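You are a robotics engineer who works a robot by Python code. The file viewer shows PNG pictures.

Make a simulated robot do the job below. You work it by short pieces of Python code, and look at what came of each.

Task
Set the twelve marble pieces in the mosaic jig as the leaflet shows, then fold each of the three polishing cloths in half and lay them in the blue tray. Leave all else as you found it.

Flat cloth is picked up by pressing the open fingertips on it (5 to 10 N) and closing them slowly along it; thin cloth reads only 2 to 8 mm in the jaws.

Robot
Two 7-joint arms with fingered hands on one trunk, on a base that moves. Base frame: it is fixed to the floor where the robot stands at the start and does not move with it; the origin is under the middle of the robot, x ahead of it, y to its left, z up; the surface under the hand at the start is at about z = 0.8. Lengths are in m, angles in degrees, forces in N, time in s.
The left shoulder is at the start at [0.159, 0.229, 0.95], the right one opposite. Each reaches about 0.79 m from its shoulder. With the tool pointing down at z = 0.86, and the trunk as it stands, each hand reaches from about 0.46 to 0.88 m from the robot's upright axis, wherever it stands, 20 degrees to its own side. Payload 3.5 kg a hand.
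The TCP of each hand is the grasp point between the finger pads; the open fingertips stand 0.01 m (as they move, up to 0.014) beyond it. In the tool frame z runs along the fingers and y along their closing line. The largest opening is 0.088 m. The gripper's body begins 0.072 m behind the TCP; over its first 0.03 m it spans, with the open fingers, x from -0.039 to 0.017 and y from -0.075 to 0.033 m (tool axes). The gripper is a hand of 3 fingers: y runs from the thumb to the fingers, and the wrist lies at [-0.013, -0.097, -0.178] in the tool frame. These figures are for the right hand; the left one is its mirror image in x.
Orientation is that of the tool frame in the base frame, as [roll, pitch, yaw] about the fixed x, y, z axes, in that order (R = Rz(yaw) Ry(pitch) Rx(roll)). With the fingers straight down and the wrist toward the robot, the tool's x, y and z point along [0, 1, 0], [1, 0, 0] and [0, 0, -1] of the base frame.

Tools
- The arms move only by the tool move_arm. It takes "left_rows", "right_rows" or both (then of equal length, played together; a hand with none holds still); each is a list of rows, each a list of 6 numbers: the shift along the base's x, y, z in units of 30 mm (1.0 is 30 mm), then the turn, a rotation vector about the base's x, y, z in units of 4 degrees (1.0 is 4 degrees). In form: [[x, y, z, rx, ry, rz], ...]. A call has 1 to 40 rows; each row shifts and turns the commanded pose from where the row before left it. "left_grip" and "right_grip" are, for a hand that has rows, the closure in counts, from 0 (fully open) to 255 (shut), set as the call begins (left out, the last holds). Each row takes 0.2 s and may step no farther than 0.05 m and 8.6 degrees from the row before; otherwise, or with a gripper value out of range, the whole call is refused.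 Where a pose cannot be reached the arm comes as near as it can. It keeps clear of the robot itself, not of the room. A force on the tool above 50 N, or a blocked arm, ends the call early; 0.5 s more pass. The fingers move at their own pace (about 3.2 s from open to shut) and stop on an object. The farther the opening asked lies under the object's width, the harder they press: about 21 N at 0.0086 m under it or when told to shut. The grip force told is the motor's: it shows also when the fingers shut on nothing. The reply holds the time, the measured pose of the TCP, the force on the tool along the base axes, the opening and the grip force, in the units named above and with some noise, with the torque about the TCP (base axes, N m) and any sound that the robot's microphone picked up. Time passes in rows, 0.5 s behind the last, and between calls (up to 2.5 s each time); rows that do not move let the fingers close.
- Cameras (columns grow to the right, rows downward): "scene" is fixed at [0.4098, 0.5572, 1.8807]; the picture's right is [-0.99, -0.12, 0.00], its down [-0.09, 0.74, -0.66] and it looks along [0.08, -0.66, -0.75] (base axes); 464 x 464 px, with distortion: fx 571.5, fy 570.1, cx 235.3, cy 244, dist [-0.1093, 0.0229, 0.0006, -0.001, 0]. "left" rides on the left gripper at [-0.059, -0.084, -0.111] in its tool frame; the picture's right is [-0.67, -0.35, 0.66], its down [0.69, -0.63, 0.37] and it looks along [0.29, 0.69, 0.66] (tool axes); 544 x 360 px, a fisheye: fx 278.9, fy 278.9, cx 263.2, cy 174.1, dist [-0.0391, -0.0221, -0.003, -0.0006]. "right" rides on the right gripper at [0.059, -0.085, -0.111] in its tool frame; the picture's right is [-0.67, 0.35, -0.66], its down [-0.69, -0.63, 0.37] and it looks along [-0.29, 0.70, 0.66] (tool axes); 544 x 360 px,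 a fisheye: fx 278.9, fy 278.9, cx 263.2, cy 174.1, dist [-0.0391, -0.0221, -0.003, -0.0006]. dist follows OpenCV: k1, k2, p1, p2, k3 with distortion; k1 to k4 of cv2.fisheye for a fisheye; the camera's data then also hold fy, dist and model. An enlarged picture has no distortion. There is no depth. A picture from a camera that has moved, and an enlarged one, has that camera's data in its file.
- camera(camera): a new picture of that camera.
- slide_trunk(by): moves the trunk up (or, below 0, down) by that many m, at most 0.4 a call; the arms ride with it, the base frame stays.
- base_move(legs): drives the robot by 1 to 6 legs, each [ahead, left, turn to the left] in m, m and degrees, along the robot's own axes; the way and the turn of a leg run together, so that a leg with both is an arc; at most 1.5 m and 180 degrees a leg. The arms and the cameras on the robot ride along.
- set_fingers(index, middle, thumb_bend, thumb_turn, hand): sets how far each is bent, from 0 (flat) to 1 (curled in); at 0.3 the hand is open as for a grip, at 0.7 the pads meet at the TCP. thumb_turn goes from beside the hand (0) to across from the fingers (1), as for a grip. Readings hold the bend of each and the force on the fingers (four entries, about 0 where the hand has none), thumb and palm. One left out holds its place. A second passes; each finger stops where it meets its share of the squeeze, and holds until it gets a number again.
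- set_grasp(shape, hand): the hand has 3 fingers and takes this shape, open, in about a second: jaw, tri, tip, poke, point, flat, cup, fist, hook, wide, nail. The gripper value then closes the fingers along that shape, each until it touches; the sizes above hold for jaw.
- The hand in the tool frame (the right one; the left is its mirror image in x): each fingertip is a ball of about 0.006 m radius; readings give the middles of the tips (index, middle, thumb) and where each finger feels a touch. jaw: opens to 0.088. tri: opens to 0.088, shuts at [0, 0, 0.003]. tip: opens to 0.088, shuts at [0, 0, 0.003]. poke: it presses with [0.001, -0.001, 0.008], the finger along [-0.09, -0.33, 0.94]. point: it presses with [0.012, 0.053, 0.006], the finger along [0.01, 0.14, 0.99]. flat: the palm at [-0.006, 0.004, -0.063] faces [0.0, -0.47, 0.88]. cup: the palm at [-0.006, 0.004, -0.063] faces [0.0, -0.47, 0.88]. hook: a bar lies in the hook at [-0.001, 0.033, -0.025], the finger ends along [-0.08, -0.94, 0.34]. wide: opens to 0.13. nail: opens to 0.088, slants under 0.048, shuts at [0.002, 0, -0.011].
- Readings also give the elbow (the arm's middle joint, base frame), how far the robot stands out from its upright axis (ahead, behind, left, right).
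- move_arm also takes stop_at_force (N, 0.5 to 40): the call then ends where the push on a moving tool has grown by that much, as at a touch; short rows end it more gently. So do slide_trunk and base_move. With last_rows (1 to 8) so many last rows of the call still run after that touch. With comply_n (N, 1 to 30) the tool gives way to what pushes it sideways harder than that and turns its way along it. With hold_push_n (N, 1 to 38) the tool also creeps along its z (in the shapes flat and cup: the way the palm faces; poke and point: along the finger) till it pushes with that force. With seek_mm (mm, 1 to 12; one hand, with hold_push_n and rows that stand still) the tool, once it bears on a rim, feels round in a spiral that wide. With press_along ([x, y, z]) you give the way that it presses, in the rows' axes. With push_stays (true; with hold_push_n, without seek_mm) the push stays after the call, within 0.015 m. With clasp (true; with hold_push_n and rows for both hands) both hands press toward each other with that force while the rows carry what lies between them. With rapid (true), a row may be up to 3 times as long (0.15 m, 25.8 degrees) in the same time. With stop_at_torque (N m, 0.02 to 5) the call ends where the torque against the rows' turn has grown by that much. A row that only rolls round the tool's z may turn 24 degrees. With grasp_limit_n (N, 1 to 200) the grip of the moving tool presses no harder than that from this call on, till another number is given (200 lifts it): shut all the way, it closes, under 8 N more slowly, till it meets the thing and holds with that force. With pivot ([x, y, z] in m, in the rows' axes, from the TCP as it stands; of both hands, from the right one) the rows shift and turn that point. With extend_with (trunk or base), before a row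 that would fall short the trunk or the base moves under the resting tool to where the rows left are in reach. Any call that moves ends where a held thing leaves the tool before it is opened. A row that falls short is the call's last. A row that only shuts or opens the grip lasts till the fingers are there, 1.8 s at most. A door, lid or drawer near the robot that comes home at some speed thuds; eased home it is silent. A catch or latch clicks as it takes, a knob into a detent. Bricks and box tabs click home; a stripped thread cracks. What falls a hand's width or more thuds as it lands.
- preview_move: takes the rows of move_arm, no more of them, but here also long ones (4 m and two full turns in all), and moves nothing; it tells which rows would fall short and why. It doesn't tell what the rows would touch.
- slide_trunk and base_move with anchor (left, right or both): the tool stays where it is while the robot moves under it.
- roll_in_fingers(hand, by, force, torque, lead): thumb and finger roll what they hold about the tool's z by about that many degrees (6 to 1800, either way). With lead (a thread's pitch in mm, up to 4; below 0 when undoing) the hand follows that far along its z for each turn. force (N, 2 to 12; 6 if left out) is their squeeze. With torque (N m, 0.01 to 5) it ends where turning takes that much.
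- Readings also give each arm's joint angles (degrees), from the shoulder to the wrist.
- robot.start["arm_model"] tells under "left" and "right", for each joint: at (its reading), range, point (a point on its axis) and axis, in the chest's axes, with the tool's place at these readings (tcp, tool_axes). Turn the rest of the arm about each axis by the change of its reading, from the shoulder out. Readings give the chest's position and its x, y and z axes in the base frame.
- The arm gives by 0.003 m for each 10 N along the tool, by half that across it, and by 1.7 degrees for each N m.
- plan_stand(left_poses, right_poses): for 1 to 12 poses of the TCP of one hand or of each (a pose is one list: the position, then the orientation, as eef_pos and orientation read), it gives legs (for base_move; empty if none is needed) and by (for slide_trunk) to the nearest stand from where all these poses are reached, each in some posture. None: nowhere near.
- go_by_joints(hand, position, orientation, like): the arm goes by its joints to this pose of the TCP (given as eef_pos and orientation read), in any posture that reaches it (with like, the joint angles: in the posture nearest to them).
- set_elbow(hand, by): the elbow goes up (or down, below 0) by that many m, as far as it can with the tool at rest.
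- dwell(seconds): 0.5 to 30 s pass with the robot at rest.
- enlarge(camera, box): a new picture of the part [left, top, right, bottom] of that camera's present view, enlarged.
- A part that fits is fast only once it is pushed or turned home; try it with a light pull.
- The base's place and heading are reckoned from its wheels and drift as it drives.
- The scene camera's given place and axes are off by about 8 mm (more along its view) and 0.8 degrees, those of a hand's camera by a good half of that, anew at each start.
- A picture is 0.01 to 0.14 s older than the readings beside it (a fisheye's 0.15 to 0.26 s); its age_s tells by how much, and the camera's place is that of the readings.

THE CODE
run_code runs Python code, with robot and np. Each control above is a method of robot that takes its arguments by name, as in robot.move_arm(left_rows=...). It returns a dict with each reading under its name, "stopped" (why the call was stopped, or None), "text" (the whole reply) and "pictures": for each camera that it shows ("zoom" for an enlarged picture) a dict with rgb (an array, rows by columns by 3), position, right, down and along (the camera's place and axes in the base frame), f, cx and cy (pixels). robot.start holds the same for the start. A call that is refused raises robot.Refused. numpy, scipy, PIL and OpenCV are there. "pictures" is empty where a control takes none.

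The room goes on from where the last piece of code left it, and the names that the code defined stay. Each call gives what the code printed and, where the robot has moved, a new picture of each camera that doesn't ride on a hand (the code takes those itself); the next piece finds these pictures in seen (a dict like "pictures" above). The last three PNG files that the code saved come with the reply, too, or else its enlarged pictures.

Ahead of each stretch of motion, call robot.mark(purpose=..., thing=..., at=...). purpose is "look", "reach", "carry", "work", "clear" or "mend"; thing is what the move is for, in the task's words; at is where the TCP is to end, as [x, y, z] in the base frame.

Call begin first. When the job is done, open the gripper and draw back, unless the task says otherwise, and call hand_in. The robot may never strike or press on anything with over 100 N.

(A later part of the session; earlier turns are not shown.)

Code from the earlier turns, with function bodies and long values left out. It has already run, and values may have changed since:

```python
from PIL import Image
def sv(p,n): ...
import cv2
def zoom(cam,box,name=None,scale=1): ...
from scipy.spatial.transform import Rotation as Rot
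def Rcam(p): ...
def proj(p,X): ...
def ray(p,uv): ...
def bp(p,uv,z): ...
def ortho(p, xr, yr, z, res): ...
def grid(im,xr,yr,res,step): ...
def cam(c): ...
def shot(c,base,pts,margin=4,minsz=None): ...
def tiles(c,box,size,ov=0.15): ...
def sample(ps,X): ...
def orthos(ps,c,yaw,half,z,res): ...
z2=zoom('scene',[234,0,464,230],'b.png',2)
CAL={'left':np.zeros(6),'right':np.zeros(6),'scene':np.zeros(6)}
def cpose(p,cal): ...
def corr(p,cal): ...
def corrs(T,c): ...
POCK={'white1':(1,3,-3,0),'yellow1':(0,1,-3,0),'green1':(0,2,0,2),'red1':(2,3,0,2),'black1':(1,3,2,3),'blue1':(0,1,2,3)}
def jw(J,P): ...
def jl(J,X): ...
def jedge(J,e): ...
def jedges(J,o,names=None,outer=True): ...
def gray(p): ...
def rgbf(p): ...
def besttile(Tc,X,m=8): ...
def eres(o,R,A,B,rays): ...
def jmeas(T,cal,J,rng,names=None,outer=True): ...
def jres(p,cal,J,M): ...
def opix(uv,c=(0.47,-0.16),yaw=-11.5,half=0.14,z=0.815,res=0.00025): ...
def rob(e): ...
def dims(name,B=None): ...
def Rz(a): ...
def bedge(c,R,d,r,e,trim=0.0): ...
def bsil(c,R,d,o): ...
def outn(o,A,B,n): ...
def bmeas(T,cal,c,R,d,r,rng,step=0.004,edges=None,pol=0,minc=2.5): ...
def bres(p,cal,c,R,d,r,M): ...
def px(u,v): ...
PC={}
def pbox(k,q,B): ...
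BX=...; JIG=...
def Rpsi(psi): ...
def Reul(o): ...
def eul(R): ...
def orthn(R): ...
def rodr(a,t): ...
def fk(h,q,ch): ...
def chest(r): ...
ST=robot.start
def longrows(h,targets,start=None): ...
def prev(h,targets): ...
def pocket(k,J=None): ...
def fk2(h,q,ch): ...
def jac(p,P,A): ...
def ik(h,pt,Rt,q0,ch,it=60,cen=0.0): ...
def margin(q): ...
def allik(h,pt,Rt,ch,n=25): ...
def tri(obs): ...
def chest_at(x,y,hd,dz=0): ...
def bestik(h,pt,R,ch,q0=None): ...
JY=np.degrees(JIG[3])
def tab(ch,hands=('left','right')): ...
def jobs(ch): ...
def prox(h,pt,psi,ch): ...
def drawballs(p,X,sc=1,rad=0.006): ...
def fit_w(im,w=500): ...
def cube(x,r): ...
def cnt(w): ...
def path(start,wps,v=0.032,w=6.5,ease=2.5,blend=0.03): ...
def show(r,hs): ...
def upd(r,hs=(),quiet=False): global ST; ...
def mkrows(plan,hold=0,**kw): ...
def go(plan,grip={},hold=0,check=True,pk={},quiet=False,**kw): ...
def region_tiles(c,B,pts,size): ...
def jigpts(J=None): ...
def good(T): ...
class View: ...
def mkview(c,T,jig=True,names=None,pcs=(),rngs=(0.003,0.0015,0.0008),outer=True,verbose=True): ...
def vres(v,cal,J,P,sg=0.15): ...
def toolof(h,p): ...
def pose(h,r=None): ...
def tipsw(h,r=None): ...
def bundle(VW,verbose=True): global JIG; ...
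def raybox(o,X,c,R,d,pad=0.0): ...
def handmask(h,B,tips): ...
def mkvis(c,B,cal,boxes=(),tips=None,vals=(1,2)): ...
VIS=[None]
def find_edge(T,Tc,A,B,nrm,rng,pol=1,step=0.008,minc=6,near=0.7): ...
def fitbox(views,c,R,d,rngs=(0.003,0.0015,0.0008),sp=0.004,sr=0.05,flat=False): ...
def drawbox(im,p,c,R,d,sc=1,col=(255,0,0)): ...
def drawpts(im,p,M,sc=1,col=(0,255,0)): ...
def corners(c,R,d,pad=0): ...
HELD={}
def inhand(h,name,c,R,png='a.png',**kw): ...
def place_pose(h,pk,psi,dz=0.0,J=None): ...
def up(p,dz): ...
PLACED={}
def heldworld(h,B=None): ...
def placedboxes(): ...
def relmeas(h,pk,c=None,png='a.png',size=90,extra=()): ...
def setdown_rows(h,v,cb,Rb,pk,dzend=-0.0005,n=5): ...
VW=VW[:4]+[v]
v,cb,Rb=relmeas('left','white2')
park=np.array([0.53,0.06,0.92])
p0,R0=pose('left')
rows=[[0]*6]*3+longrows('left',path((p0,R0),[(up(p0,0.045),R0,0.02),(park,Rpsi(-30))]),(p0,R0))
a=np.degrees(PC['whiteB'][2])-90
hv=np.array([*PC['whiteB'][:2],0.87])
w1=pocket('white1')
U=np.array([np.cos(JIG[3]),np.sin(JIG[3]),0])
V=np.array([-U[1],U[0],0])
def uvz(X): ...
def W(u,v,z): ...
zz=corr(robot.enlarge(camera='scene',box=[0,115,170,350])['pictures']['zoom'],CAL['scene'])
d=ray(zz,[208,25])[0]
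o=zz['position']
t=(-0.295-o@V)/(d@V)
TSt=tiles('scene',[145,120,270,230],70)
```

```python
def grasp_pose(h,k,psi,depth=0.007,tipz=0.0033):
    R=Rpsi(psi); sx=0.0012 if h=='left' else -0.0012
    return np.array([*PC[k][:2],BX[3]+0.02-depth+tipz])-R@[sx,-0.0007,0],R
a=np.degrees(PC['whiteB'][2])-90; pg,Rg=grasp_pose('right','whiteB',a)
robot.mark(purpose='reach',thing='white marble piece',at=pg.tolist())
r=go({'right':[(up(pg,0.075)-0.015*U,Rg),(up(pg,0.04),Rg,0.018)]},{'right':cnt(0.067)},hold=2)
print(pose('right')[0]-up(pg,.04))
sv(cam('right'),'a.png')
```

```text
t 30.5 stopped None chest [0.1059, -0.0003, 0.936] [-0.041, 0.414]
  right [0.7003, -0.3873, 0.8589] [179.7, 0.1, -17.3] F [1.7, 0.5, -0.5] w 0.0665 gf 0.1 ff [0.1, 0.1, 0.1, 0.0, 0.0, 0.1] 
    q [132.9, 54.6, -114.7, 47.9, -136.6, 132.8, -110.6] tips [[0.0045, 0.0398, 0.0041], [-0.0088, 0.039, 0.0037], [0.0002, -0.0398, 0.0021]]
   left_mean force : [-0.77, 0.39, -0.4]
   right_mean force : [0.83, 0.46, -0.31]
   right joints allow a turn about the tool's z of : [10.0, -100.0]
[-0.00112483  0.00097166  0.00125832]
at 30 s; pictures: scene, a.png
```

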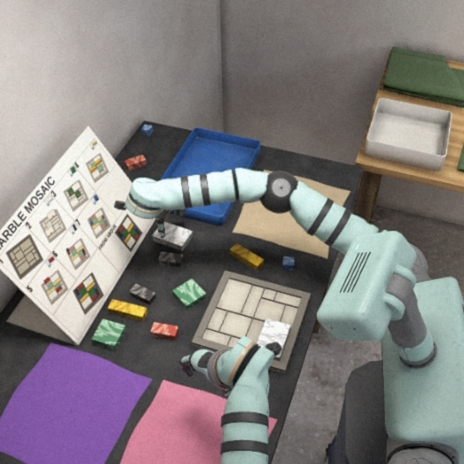

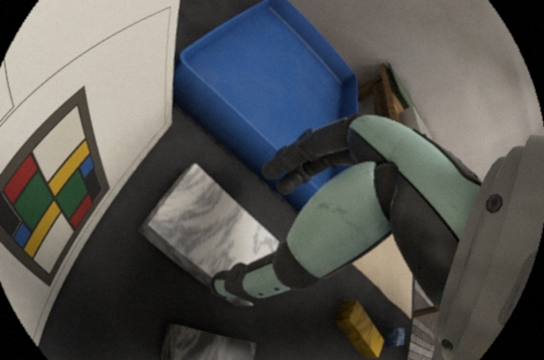

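```python
def pcboxes(ex=()): return [pbox(k,PC[k],BX)[:3] for k in PC if k not in ex]
def piece_view(h,pcs,jig=False,size=90):
    B=cam(h); pts=[]
    for k in pcs: pts+=corners(*pbox(k,PC[k],BX)[:3],0.004)
    T=region_tiles(h,B,pts,size)
    if jig: T+=region_tiles(h,B,jigpts(),size)
    VIS[0]=mkvis(h,B,CAL[h],placedboxes()+pcboxes(pcs)); v=mkview(h,T,jig=jig,names=[k for k in POCK if k not in PLACED],pcs=pcs); VIS[0]=None
    return v
VW.append(piece_view('right',['whiteB','blackB','yellowB']))
VW.append(piece_view('left',['redA','greenA','greenB'],jig=True,size=75))
def vres(v,cal,J,P,sg=0.15):
    r=[np.zeros(0)]
    if v.JM: r.append(rob(jres(v.p,cal,J,v.JM)/sg))
    for k,M in v.pcs.items(): r.append(rob(bres(v.p,cal,*pbox(k,P[k],BX),M)/(sg*1.4)))
    return np.concatenate(r)
bundle(VW); print(PC['whiteB'])
zs=corr(zoom('scene',[334,130,464,260],'a.png',2),CAL['scene'])
zr5=corr(zoom('right',[350,50,440,140],'b.png',2),CAL['right'])
zr6=corr(zoom('right',[370,260,460,350],'c.png',2),CAL['right'])
```

```text
whiteB 51 0.05 blackB 35 0.06 yellowB 56 0.07 dcal [-2.3 -0.1 -0.8  1.6  2.5 -1.3]
left jig 148 0.059 0.89 redA 42 0.05 greenA 56 0.05 greenB 58 0.06 dcal [ 0.   0.1  0.1  0.8  0.1 -0. ]
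JIG [ 0.4688 -0.1599  0.8189] -12.15 table 0.8012 sd [0.7 0.5 0.7 2.2]
left [ 2.3 -0.2 11.  -9.2  4.  10.5] sd [0.9 0.5 0.9 1.7 1.2 1.7]
right [-2.7  2.1 -0.7  3.8 -6.7 -3.6] sd [0.6 0.7 0.6 1.8 1.4 1.8]
scene [ 1.6 -2.5 -9.1  1.6  8.7 -2.8] sd [2.3 0.7 0.6 0.3 1.5 1.7]
   left [-0.2  0.1  0.  -0.3  0.4 -0.3]
   right [ 0.3 -0.1 -0.3 -0.4 -1.2  0.7]
   left [ 0.1 -0.2  0.2 -0.2 -0.4  0.4]
   right [-0.3  0.1  0.3  0.6  0.9 -0.8]
   left [ 0.1  0.1 -0.1  0.1  0.1  0.3]
[ 0.69908133 -0.38764119 -0.30728462]
at 30 s; pictures: a.png, b.png, c.png
```

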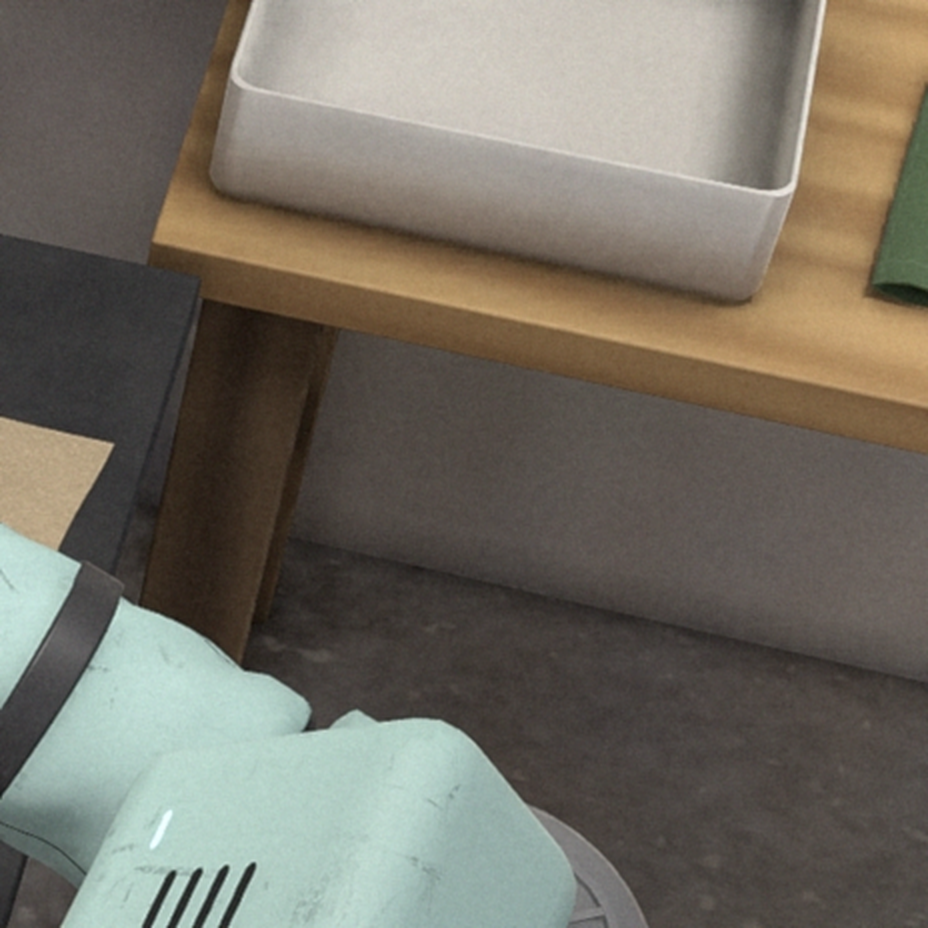

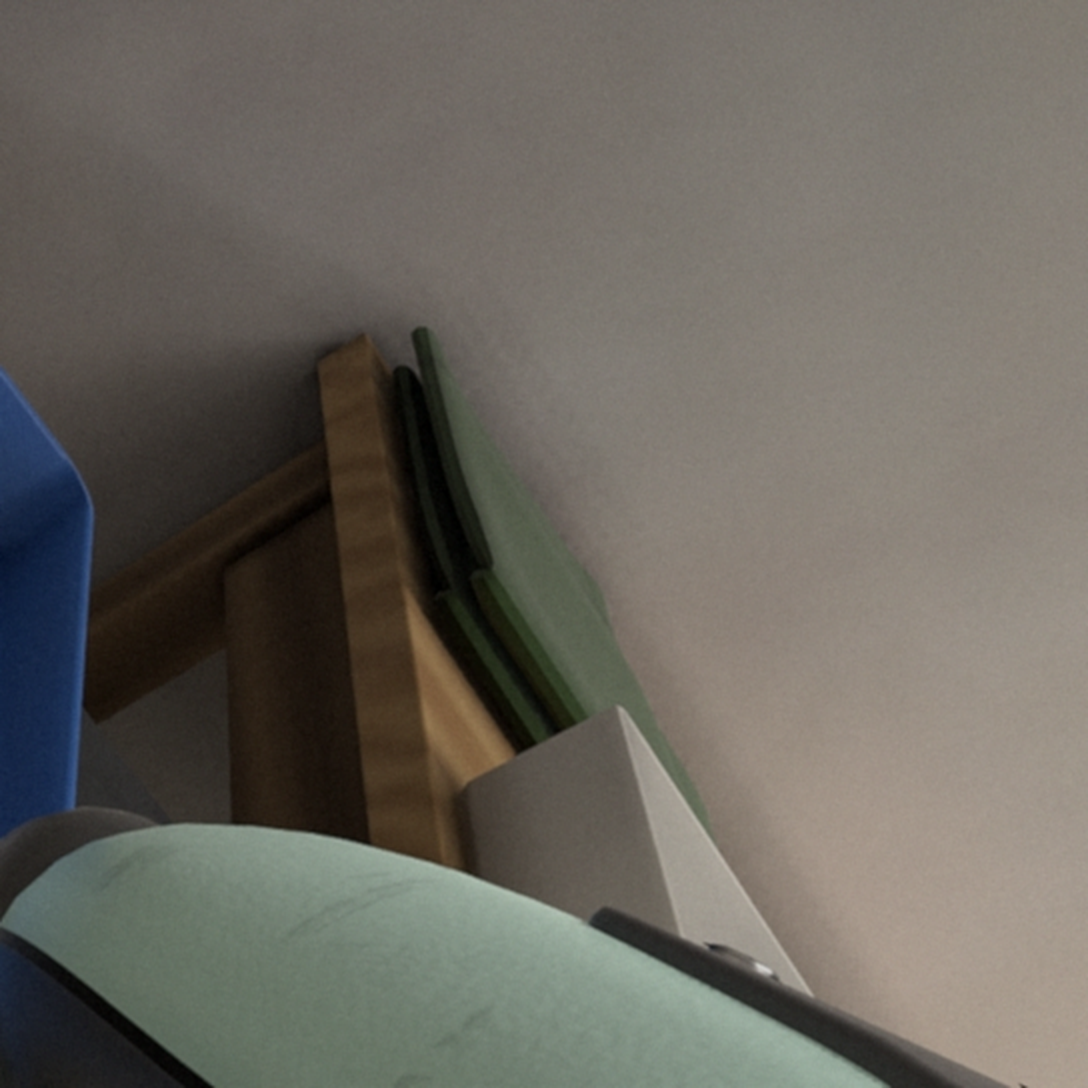

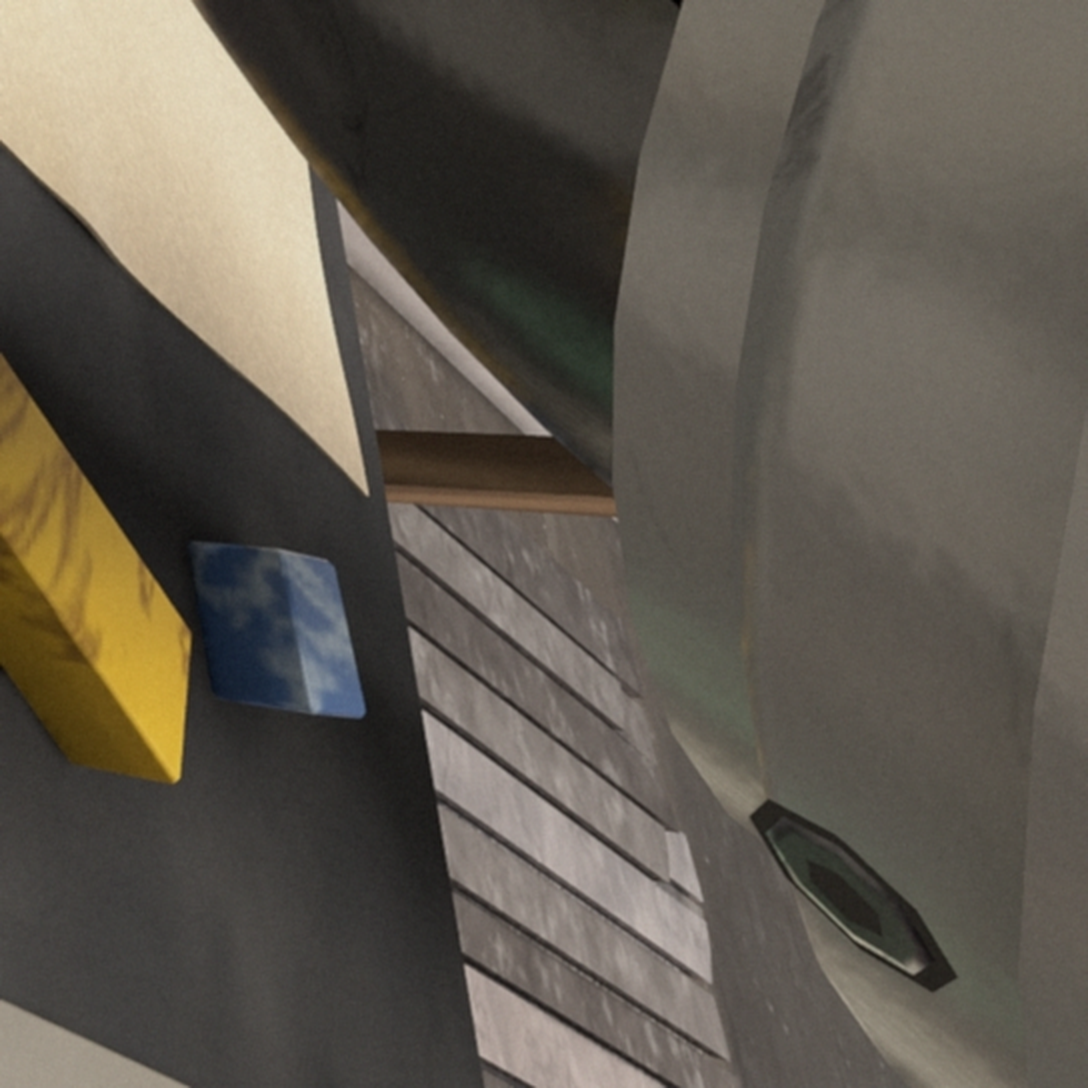

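```python
X,e=tri([(zr5,[309,353]),(corr(z2,CAL['scene']),[285,205])]);print('box corner',uvz(X),e)
X,e=tri([(zr5,[183.5,167.5]),(corr(z2,CAL['scene']),[314,102])]);print('side table far corner',uvz(X),e)
print(uvz(bp(zs,np.array([[153,243],[928,410]])/2,0.80)))
def pick(h,k,psi,depth=0.007,force=14,tipz=0.0033):
    pg,Rg=grasp_pose(h,k,psi,depth,tipz); p0,R0=pose(h)
    mid=np.r_[pg[:2],max(p0[2]-0.012,pg[2]+0.015)]
    r=go({h:[(mid,Rg,0.016),(pg,Rg,0.014)]},quiet=True)
    print('at grasp, off mm',((pose(h)[0]-pg)*1000).round(1),r['stopped'],r[h+'_force'],r[h+'_finger forces'])
    r=upd(robot.move_arm(**{h+'_rows':[[0]*6],h+'_grip':255},grasp_limit_n=force),[h])
    return inhand(h,k,*pbox(k,PC[k],BX)[:2])
a=np.degrees(PC['whiteB'][2])-90
c,R=pick('right','whiteB',a)
```

```text
box corner [ 0.36353448 -0.94036838  0.86191938] 0.0006671940019083745
side table far corner [ 0.37293921 -1.38443882  0.80159101] 0.0008314276769416236
[[ 0.37910473 -0.68297204  0.8       ]
 [ 0.06300908 -0.68134324  0.8       ]]
at grasp, off mm [-0.6 -0.3 -0.5] None [4.1, 1.0, -1.1] [0.0, 0.1, 0.0, 0.0, 0.0, 0.1]
t 33.4 stopped None chest [0.1061, -0.0002, 0.936] [-0.041, 0.414]
  right [0.6998, -0.3882, 0.8172] [-179.8, 0.1, -17.4] F [4.0, 1.1, -1.1] w 0.0508 gf 13.9 ff [7.7, 5.0, 0.0, 0.1, 12.8, 0.0] 
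    q [128.2, 56.1, -111.4, 51.7, -135.6, 128.5, -103.6] tips [[0.0049, 0.0317, 0.0026], [-0.0086, 0.0319, 0.0026], [-0.0006, -0.0322, 0.0021]]
   left_mean force : [-0.78, 0.83, 0.05]
   right_mean force : [3.98, 0.83, -1.0]
   right_touch : [[0.0043, 0.0273, 0.0023], [-0.0093, 0.0273, 0.0029], [-0.0003, -0.0281, 0.0017]]
   right joints allow a turn about the tool's z of : [10.0, -110.0]
in hand [ 0.8 -1.1  6.2] world eul [ -0.08   0.05 -17.6 ] c [ 0.7006 -0.388   0.8108] [(64, 0.062, 6)] sd [0.1 0.1 0.1 3.  4.3 2.3]
at 33 s; pictures: scene, a.png
```

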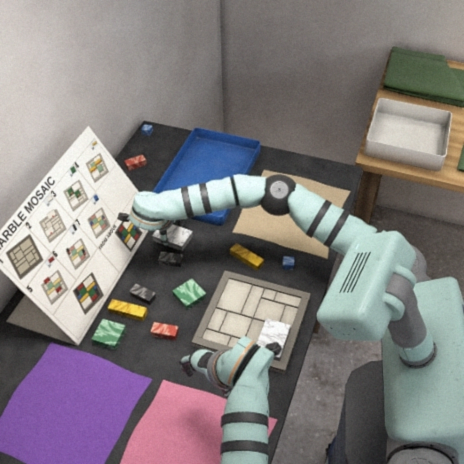

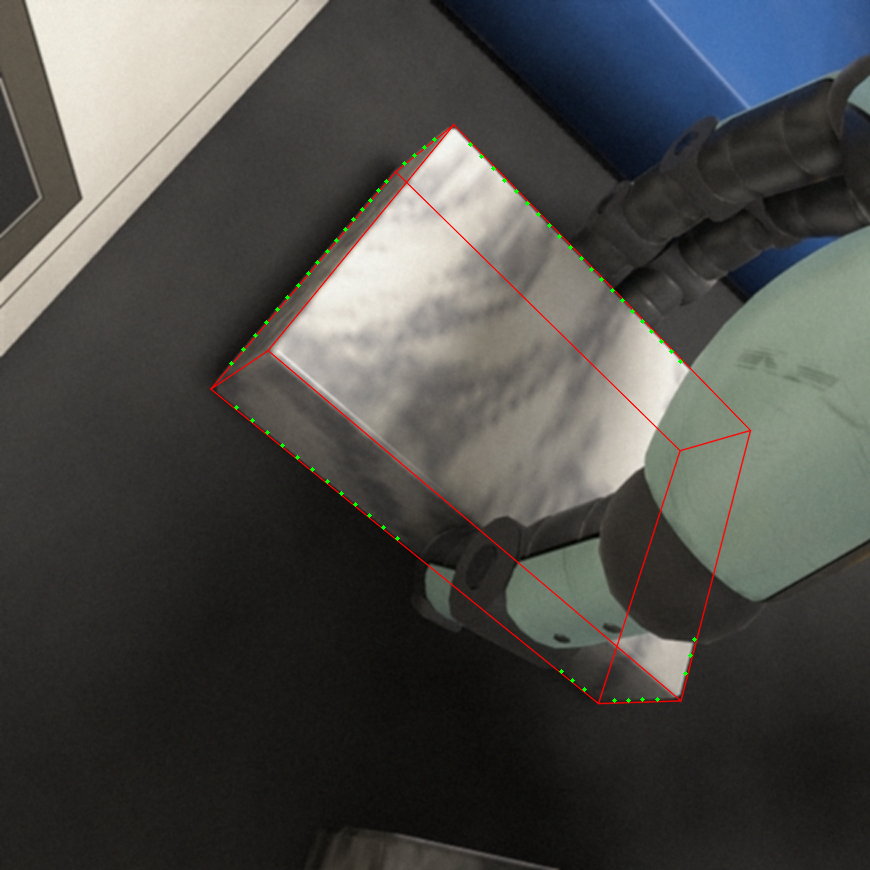

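```python
def carry(h,pk,psi,thing,dz=0.011,lift=0.045,over=0.03,via=()):
    p0,R0=pose(h); p1,R1=place_pose(h,pk,psi,dz)
    robot.mark(purpose='carry',thing=thing,at=up(p1,-dz).tolist())
    r=go({h:[(up(p0,lift),R0,0.018),*via,(up(p1,over),R1),(p1,R1,0.014)]},hold=2)
    if r is not None: print('off',((pose(h)[0]-p1)*1000).round(1))
    return r
r=carry('right','white1',JY,'white marble piece')
if r: v,cb,Rb=relmeas('right','white1'); v2,cb2,Rb2=relmeas('right','white1','left',png='b.png')
```

```text
t 39.0 stopped None chest [0.1055, -0.0005, 0.936] [-0.041, 0.414]
  right [0.5203, -0.2165, 0.8411] [-179.8, 0.0, 77.9] F [2.6, 2.5, -3.8] w 0.0504 gf 14.4 ff [8.5, 5.5, 0.0, 0.0, 14.1, 0.0] 
    q [140.1, 89.6, -98.7, 137.3, -134.5, 94.2, -116.8] tips [[0.0049, 0.0317, 0.0026], [-0.0086, 0.0319, 0.0026], [-0.0002, -0.032, 0.0031]]
   left_mean force : [0.27, 0.5, -0.18]
   right_mean force : [1.97, 2.0, -3.07]
   right_touch : [[0.0051, 0.0279, 0.0033], [-0.0093, 0.0283, 0.004], [0.0002, -0.0283, 0.0029]]
   right joints allow a turn about the tool's z of : [330.0, -40.0]
off [1.3 0.3 0.4]
right jig 140 0.028 0.99 dcal [ 0.4  1.7 -0.9 -1.9 -0.2 -1. ]
right piece in pocket frame mm [-0.16 -0.18 11.52] tilt [-0.29 -0.23] yaw -0.3 [(62, 0.049, 6)] sd [0.1 0.1 0.1 3.8 3.  2.3]
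in hand [ 1.1 -1.1  6.4]
left jig 107 0.046 0.92 dcal [ 0.6  0.4 -0.1 -1.8  0.9  1.5]
left piece in pocket frame mm [-0.   -0.18 11.3 ] tilt [-0.5  -0.74] yaw 0.16 [(66, 0.02, 4)] sd [0.3 0.4 0.5 5.9 7.5 6. ]
at 39 s; pictures: scene, a.png, b.png
```

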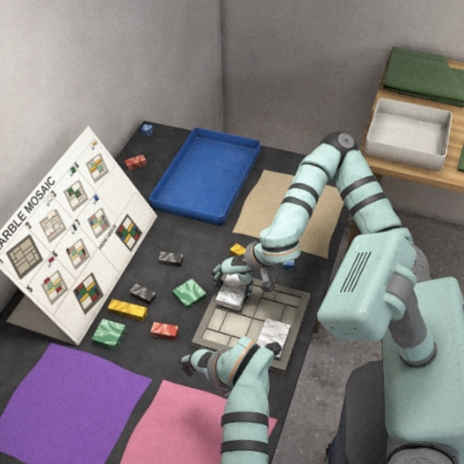

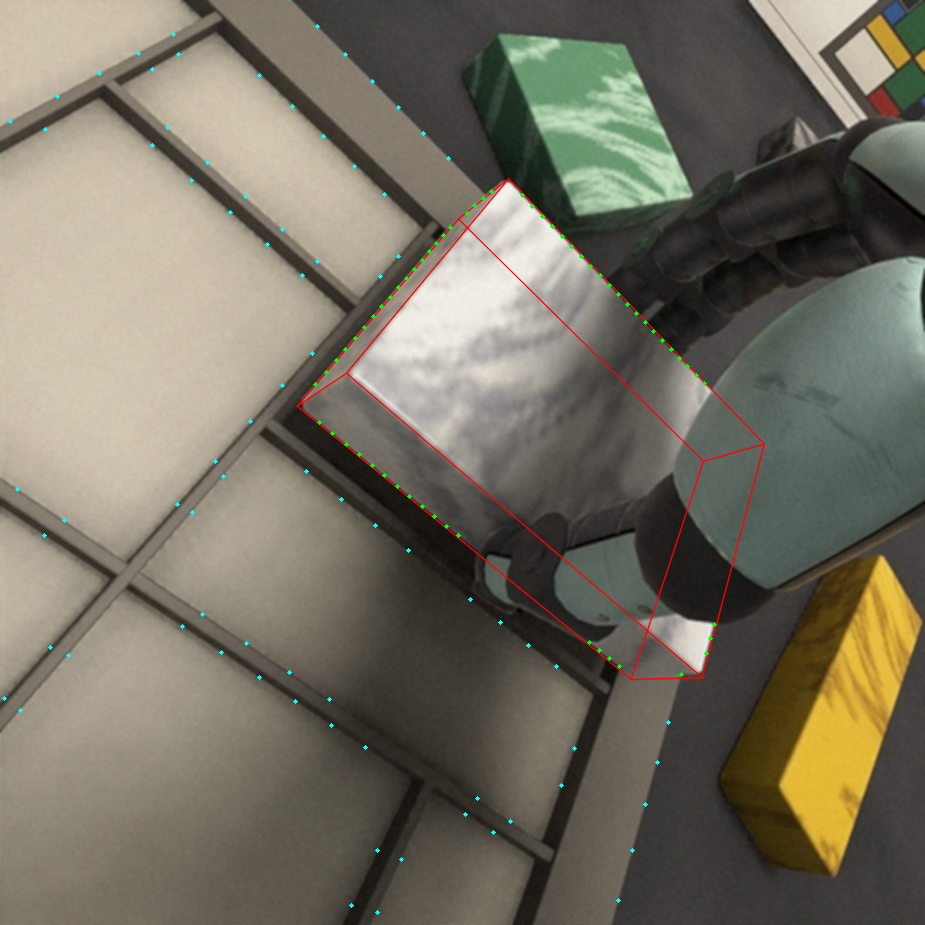

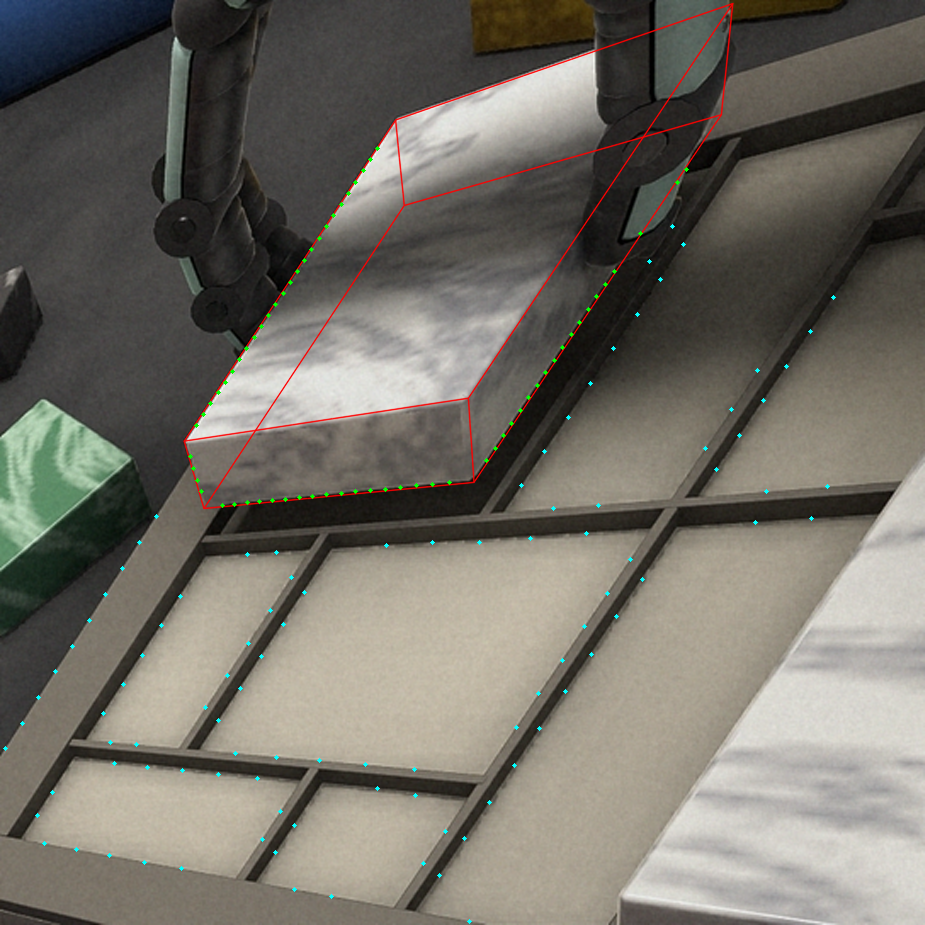

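```python
VW.append(v)
def setdown(h,v,cb,Rb,pk,dzend=-0.0005,n=5,F=10):
    f0=np.array(ST[h+'_force']); rows=setdown_rows(h,v,cb,Rb,pk,dzend,n); z0=pose(h)[0][2]
    r=upd(robot.move_arm(**{h+'_rows':rows+[[0]*6]},stop_at_force=F),[h])
    print('went down',round((z0-pose(h)[0][2])*1000,1),'dF',np.array(r[h+'_force'])-f0)
setdown('right',v,cb,Rb,'white1')
v,cb,Rb=relmeas('right','white1')
```

```text
shift mm [  0.22   0.16 -12.02] turn [-0.17  0.33  0.3 ]
t 40.4 stopped None chest [0.1053, -0.0003, 0.936] [-0.041, 0.414]
  right [0.5201, -0.2165, 0.8291] [-179.3, 0.2, 77.9] F [1.2, -0.1, -2.0] w 0.0503 gf 14.0 ff [8.2, 5.7, 0.0, 0.0, 14.1, 0.0] 
    q [138.4, 89.1, -99.2, 137.7, -135.8, 93.2, -115.4] tips [[0.0049, 0.0317, 0.0026], [-0.0086, 0.0319, 0.0026], [-0.0002, -0.032, 0.0031]]
   right_touch : [[0.0056, 0.0278, 0.0029], [-0.0088, 0.0284, 0.0047], [-0.0002, -0.0277, 0.0032]]
   right joints allow a turn about the tool's z of : [330.0, -50.0]
went down 11.9 dF [-1.4 -2.6  1.8]
right jig 133 0.024 0.99 dcal [ 0.8 -0.4 -1.  -0.4  0.5 -0.8]
right piece in pocket frame mm [0.5  0.39 0.41] tilt [-0.13 -1.06] yaw 0.57 [(65, 0.055, 6)] sd [0.1 0.1 0.1 4.5 3.2 2.3]
in hand [ 0.6 -1.2  6.6]
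at 40 s; pictures: scene, a.png
```

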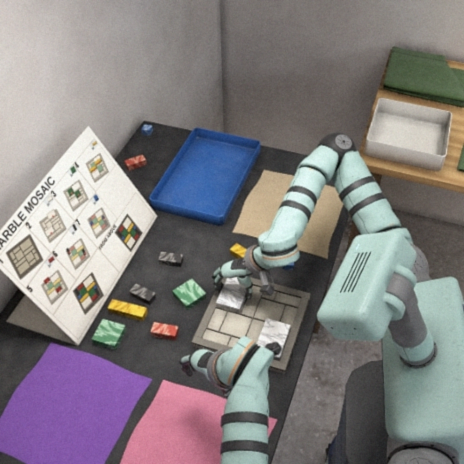

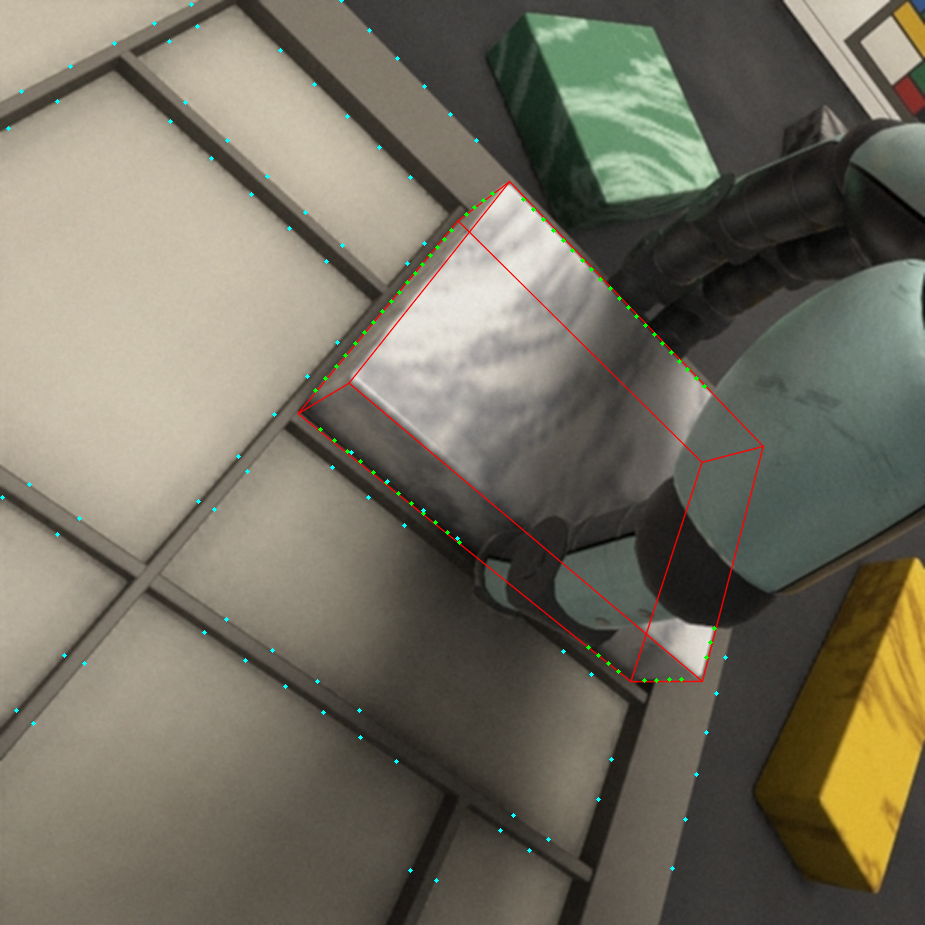

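```python
def release(h,pk,thing,w,lift=0.035,wait=3):
    name=HELD[h][0]; a0,a1,b0,b1=POCK[pk]
    PLACED[pk]=(pocket(pk)+[0,0,.01],Rz(JIG[3]+(np.pi/2 if b1-b0>a1-a0 else 0))); PC.pop(name,None); HELD.pop(h)
    p0,R0=pose(h); robot.mark(purpose='clear',thing=thing,at=up(p0,lift).tolist())
    rows=[[0]*6]*wait+longrows(h,path((p0,R0),[(up(p0,lift),R0,0.02)],ease=1.5),(p0,R0))
    return upd(robot.move_arm(**{h+'_rows':rows,h+'_grip':cnt(w)}),[h])
def reach(h,k,psi,thing,w,depth=0.007,tipz=0.0033,over=0.045,via=(),others={},stop=0.0):
    pg,Rg=grasp_pose(h,k,psi,depth,tipz); robot.mark(purpose='reach',thing=thing,at=pg.tolist())
    r=go({h:[*via,(up(pg,over),Rg),(up(pg,0.022),Rg,0.014),(up(pg,stop),Rg,0.012)],**others},{h:cnt(w)},hold=1)
    if r is not None: print('off',((pose(h)[0]-up(pg,stop))*1000).round(1))
    return r
def look_piece(h,k):
    "where the piece lies against the open hand"
    B=cam(h); c,R,d,_=pbox(k,PC[k],BX); T=good(region_tiles(h,B,corners(c,R,d,0.004),90))
    c,R,Ms,info,sd=fitbox([(T,CAL[h],mkvis(h,B,CAL[h],vals=(1,)))],c,R,d,sr=0.03)
    p,Rt=toolof(h,B); print('piece in tool frame',(Rt.T@(c-p)*1000).round(1),'eul',eul(R).round(1),'tool',eul(Rt).round(1),info,(sd*1000).round(1))
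def close(h,k,force):
    r=upd(robot.move_arm(**{h+'_rows':[[0]*6],h+'_grip':255},grasp_limit_n=force),[h])
    return inhand(h,k,*pbox(k,PC[k],BX)[:2])
release('right','white1','white marble piece',0.067)
a=np.degrees(PC['greenA'][2])
r=reach('right','greenA',a,'green marble piece',0.067,tipz=0.003)
if r: look_piece('right','greenA'); sv(cam('right'),'b.png')
```

```text
t 43.0 stopped None chest [0.1052, -0.0003, 0.9361] [-0.041, 0.414]
  right [0.5202, -0.2163, 0.8638] [-179.3, 0.1, 77.9] F [2.6, -0.6, -0.6] w 0.0687 gf 0.1 ff [0.0, 0.1, 0.0, 0.0, 0.0, 0.0] 
    q [142.4, 89.8, -96.5, 135.2, -130.9, 96.8, -121.1] tips [[0.0045, 0.0405, 0.0035], [-0.0094, 0.0395, 0.004], [-0.0002, -0.0399, 0.0026]]
   right joints allow a turn about the tool's z of : [330.0, -40.0]
t 47.4 stopped None chest [0.1061, 0.0004, 0.936] [-0.041, 0.414]
  right [0.7832, -0.0774, 0.8181] [179.9, 0.0, 79.8] F [2.2, -0.8, -0.6] w 0.0687 gf 0.1 ff [0.0, 0.0, 0.0, 0.1, 0.0, 0.1] 
    q [127.1, 37.8, -93.8, 57.5, -124.2, 77.9, -138.8] tips [[0.0045, 0.0405, 0.0035], [-0.0094, 0.0395, 0.004], [-0.0002, -0.0399, 0.0026]]
   right joints allow a turn about the tool's z of : [40.0, -30.0]
off [0.9 0.2 0.7]
piece in tool frame [-2.7 -1.2  7.3] eul [  0.1  -0.5 -10.5] tool [-180.    -0.    79.8] [(43, 0.014, 4)] [ 0.5  0.4  0.9  4.8 21.5  5.8]
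at 47 s; pictures: scene, b.png
```

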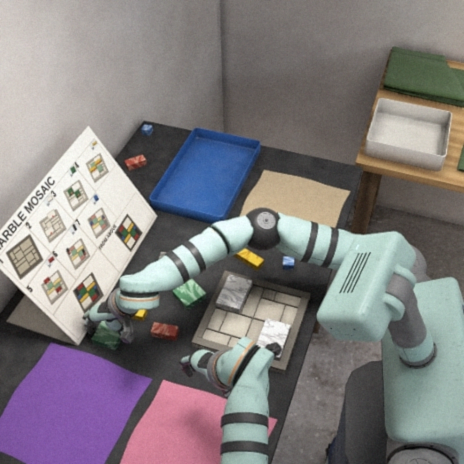

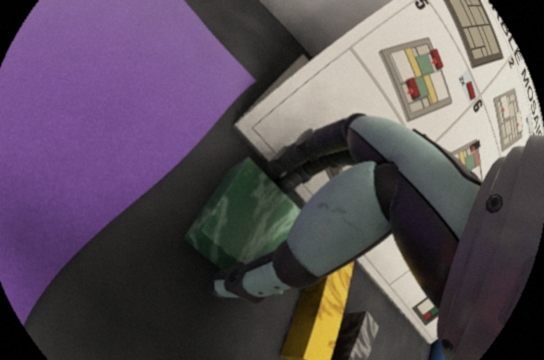

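```python
def relmeas2(h,pk,cams=None,size=90,jnames=None):
    cams=cams or [h,'left' if h=='right' else 'right']; cb,Rb,d=heldworld(h); vs=[];Bs=[]
    for c in cams:
        B=cam(c); T=region_tiles(c,B,np.vstack([jigpts(),corners(cb,Rb,d,0.004)]),size if c==h else 70)
        if c!=h: T+=region_tiles(c,B,corners(cb,Rb,d,0.004),55)
        VIS[0]=mkvis(c,B,CAL[c],[(cb,Rb,d)]+placedboxes()+pcboxes([HELD[h][0]]))
        v=mkview(c,T,names=[k for k in POCK if k not in PLACED]); VIS[0]=None; vs.append(v);Bs.append(B)
    o0,Rc0=cpose(Bs[0],CAL[h]);o1,Rc1=cpose(Bs[0],vs[0].cal); D=Rc1.T@Rc0; cb=o1+D@(cb-o0);Rb=D@Rb
    views=[]
    for v,B in zip(vs,Bs):
        vis=mkvis(v.c,B,v.cal,placedboxes(),vals=(1,) if v.c==h else (1,2))
        if v.c!=h: vis=both(vis,fingervis(h,cpose(B,v.cal)[0]))
        views.append((v.T,v.cal,vis))
    cb,Rb,Ms,info,sd=fitbox(views,cb,Rb,d,rngs=(0.002,0.001,0.0006),sp=0.002,sr=0.02)
    err=Rz(-JIG[3])@(cb-pocket(pk)-[0,0,0.01]); e=eul(Rz(-JIG[3])@Rb); yaw=(e[2]+45)%90-45
    print('piece in pocket frame mm',(err*1000).round(2),'tilt',e[:2].round(2),'yaw',round(yaw,2),info,'sd',(sd*1000).round(1))
    ims=[]
    for v,B,M in zip(vs,Bs,Ms):
        z=corr(shot(v.c,corr(B,v.cal),corners(cb,Rb,d,0.012)),v.cal); sc=700/z['rgb'].shape[0]; im=cv2.resize(z['rgb'],(700,700),interpolation=cv2.INTER_CUBIC)
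        im=(255*(im/255.)**0.75).astype(np.uint8)
        drawbox(im,z,cb,Rb,d,sc); drawpts(im,z,M,sc); drawpts(im,z,v.JM,sc,(0,255,255)); ims.append(im)
    Image.fromarray(np.hstack(ims)).save('a.png')
    p,Rt=toolof(h,Bs[0]); HELD[h]=(HELD[h][0],Rt.T@(o0+D.T@(cb-o1)-p),Rt.T@D.T@Rb); print('in hand',(HELD[h][1]*1000).round(1))
    return vs[0],cb,Rb
def both(a,b): return lambda X:a(X) and b(X)
def fingervis(h,o):
    "the holding hand's fingers, as chains of balls, hide things from another camera"
    p,R=pose(h); tp=np.array(ST[h+'_fingertips']); C=[]
    for t in tp[:2]:
        for a,b in((t,t+[0,.008,-.02]),(t+[0,.008,-.02],np.array([t[0],.035,-.05])),(np.array([t[0],.035,-.05]),np.array([t[0],.015,-.085]))): C+=list(np.linspace(a,b,6))
    t=tp[2]
    for a,b in((t,t+[0,-.006,-.02]),(t+[0,-.006,-.02],np.array([0,-.035,-.07]))): C+=list(np.linspace(a,b,9))
    C=p+np.array(C)@R.T
    def vis(X):
        d=X-o;L=np.linalg.norm(d);d=d/L;s=(C-o)@d; return not ((np.linalg.norm(C-o-s[:,None]*d,axis=1)<0.0095)&(s<L)).any()
    return vis
c,R=close('right','greenA',12)
r=carry('right','green1',JY,'green marble piece',over=0.035)
if r: v,cb,Rb=relmeas2('right','green1')
```

```text
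t 48.9 stopped None chest [0.1062, 0.0004, 0.9359] [-0.041, 0.414]
  right [0.7834, -0.0774, 0.8179] [179.9, 0.0, 79.8] F [2.8, -0.9, -0.7] w 0.0512 gf 12.1 ff [7.9, 4.2, 0.1, 0.0, 11.4, 0.0] 
    q [127.1, 37.8, -93.8, 57.6, -124.2, 77.8, -138.7] tips [[0.0046, 0.0309, 0.0032], [-0.0089, 0.0309, 0.0035], [0.0, -0.0325, 0.0025]]
   left_mean force : [1.48, 1.07, -0.65]
   right_mean force : [2.44, -0.9, -0.58]
   right_touch : [[0.0045, 0.0272, 0.0033], [-0.0086, 0.0275, 0.003], [0.0001, -0.0291, 0.0031]]
   right joints allow a turn about the tool's z of : [40.0, -30.0]
in hand [-2.  -1.4  7.7] world eul [  0.11  -0.8  -10.21] c [ 0.7815 -0.0799  0.8101] [(45, 0.016, 5)] sd [0.1 0.1 0.2 4.7 7.2 2.5]
t 53.4 stopped None chest [0.1055, -0.0001, 0.936] [-0.041, 0.414]
  right [0.5058, -0.1345, 0.8424] [-179.3, 0.2, 78.0] F [2.1, 0.4, -2.2] w 0.0505 gf 12.3 ff [7.7, 3.9, 0.0, 0.0, 11.6, 0.0] 
    q [142.4, 72.1, -95.9, 135.6, -133.4, 100.6, -104.8] tips [[0.0046, 0.0309, 0.0032], [-0.0089, 0.0309, 0.0035], [0.0003, -0.033, 0.0019]]
   left_mean force : [1.75, 1.38, -0.53]
   right_mean force : [2.18, 0.4, -2.34]
   right_touch : [[0.0055, 0.0265, 0.0027], [-0.0096, 0.0275, 0.0028], [-0.0001, -0.0287, 0.0024]]
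   right joints allow a turn about the tool's z of : [310.0, -60.0]
off [-0.7  0.1  0.1]
right jig 94 0.028 0.95 dcal [ 1.4  0.8 -0.6 -1.3  1.5 -0.7]
left jig 80 0.02 0.96 dcal [ 0.4  0.1 -0.3 -0.   0.7  1.2]
piece in pocket frame mm [-1.86 -0.89 12.47] tilt [0.58 0.61] yaw 0.16 [(47, 0.034, 5), (56, 0.034, 5)] sd [0.  0.1 0.1 2.  3.  1.7]
in hand [-1.8 -2.3  7.3]
at 53 s; pictures: scene, a.png
```

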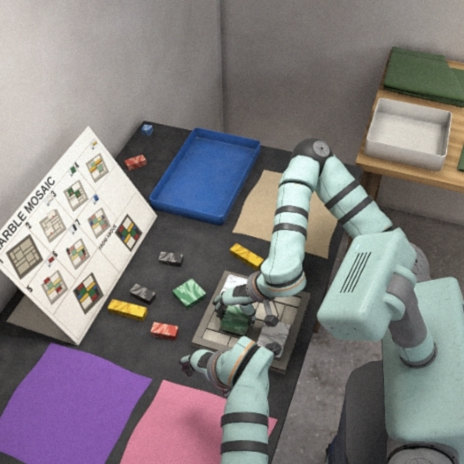

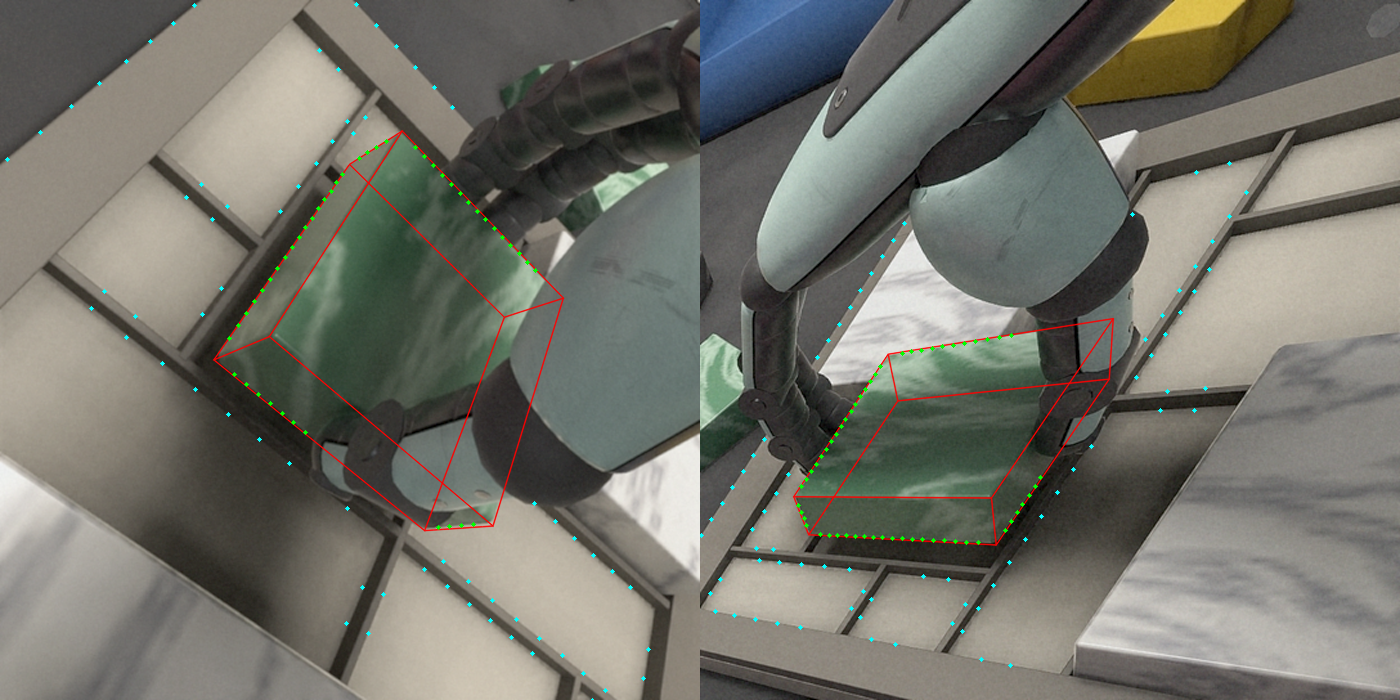

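```python
VW.append(v)
setdown('right',v,cb,Rb,'green1',n=6)
v,cb,Rb=relmeas2('right','green1')
bundle(VW)
```

```text
shift mm [  1.95   0.53 -12.97] turn [-0.69 -0.47 -0.15]
t 55.0 stopped None chest [0.1047, 0.0, 0.9363] [-0.041, 0.414]
  right [0.5076, -0.134, 0.8319] [-180.0, 0.4, 78.0] F [1.1, 0.4, 4.8] w 0.0508 gf 12.2 ff [7.8, 4.1, 0.0, 0.1, 12.1, 0.2] 
    q [141.1, 71.2, -96.9, 136.1, -135.9, 100.2, -103.2] tips [[0.0036, 0.0306, 0.0027], [-0.0097, 0.0302, 0.0047], [0.0008, -0.0336, 0.0028]]
   right_touch : [[0.0049, 0.0271, 0.0032], [-0.0095, 0.0276, 0.0042], [0.0011, -0.0291, 0.003]]
   right joints allow a turn about the tool's z of : [310.0, -60.0]
went down 10.4 dF [-1.  0.  7.]
right jig 90 0.026 0.94 dcal [ 1.2  0.1 -0.8 -0.   2.4 -0.5]
left jig 68 0.019 0.99 dcal [ 0.3 -0.1 -0.4 -0.4  0.7  1.1]
piece in pocket frame mm [-0.19  1.28  2.3 ] tilt [ 5.52 -0.07] yaw -1.22 [(47, 0.035, 5), (56, 0.022, 5)] sd [0.1 0.1 0.1 1.9 2.8 1.7]
in hand [-1.1 -2.3  7.2]
JIG [ 0.4691 -0.1594  0.8189] -12.21 table 0.8012 sd [0.6 0.4 0.7 1.9]
left [ 1.7  0.2 11.4 -9.9  3.6  9.9] sd [0.8 0.5 0.8 1.5 1.1 1.5]
right [-2.6  2.3 -1.1  3.7 -7.  -4.6] sd [0.6 0.6 0.6 1.5 1.1 1.5]
scene [ 0.4 -2.1 -9.4  1.6  8.  -3.6] sd [1.9 0.7 0.6 0.3 1.3 1.4]
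   left [-0.2 -0.1  0.1 -0.3  0.4 -0.3]
   right [-0.2 -0.9  0.1  0.3 -1.2  1. ]
   left [ 0.1 -0.1  0.1 -0.2 -0.4  0.4]
   right [-0.6  0.1  0.5  1.   0.8 -0.6]
   left [ 0.1  0.2 -0.1  0.1  0.1  0.2]
   right [-0.   0.8 -0.5 -0.6 -0.  -0.5]
   right [ 0.8 -0.  -0.1 -0.5  0.1 -0.2]
at 55 s; pictures: scene, a.png
```

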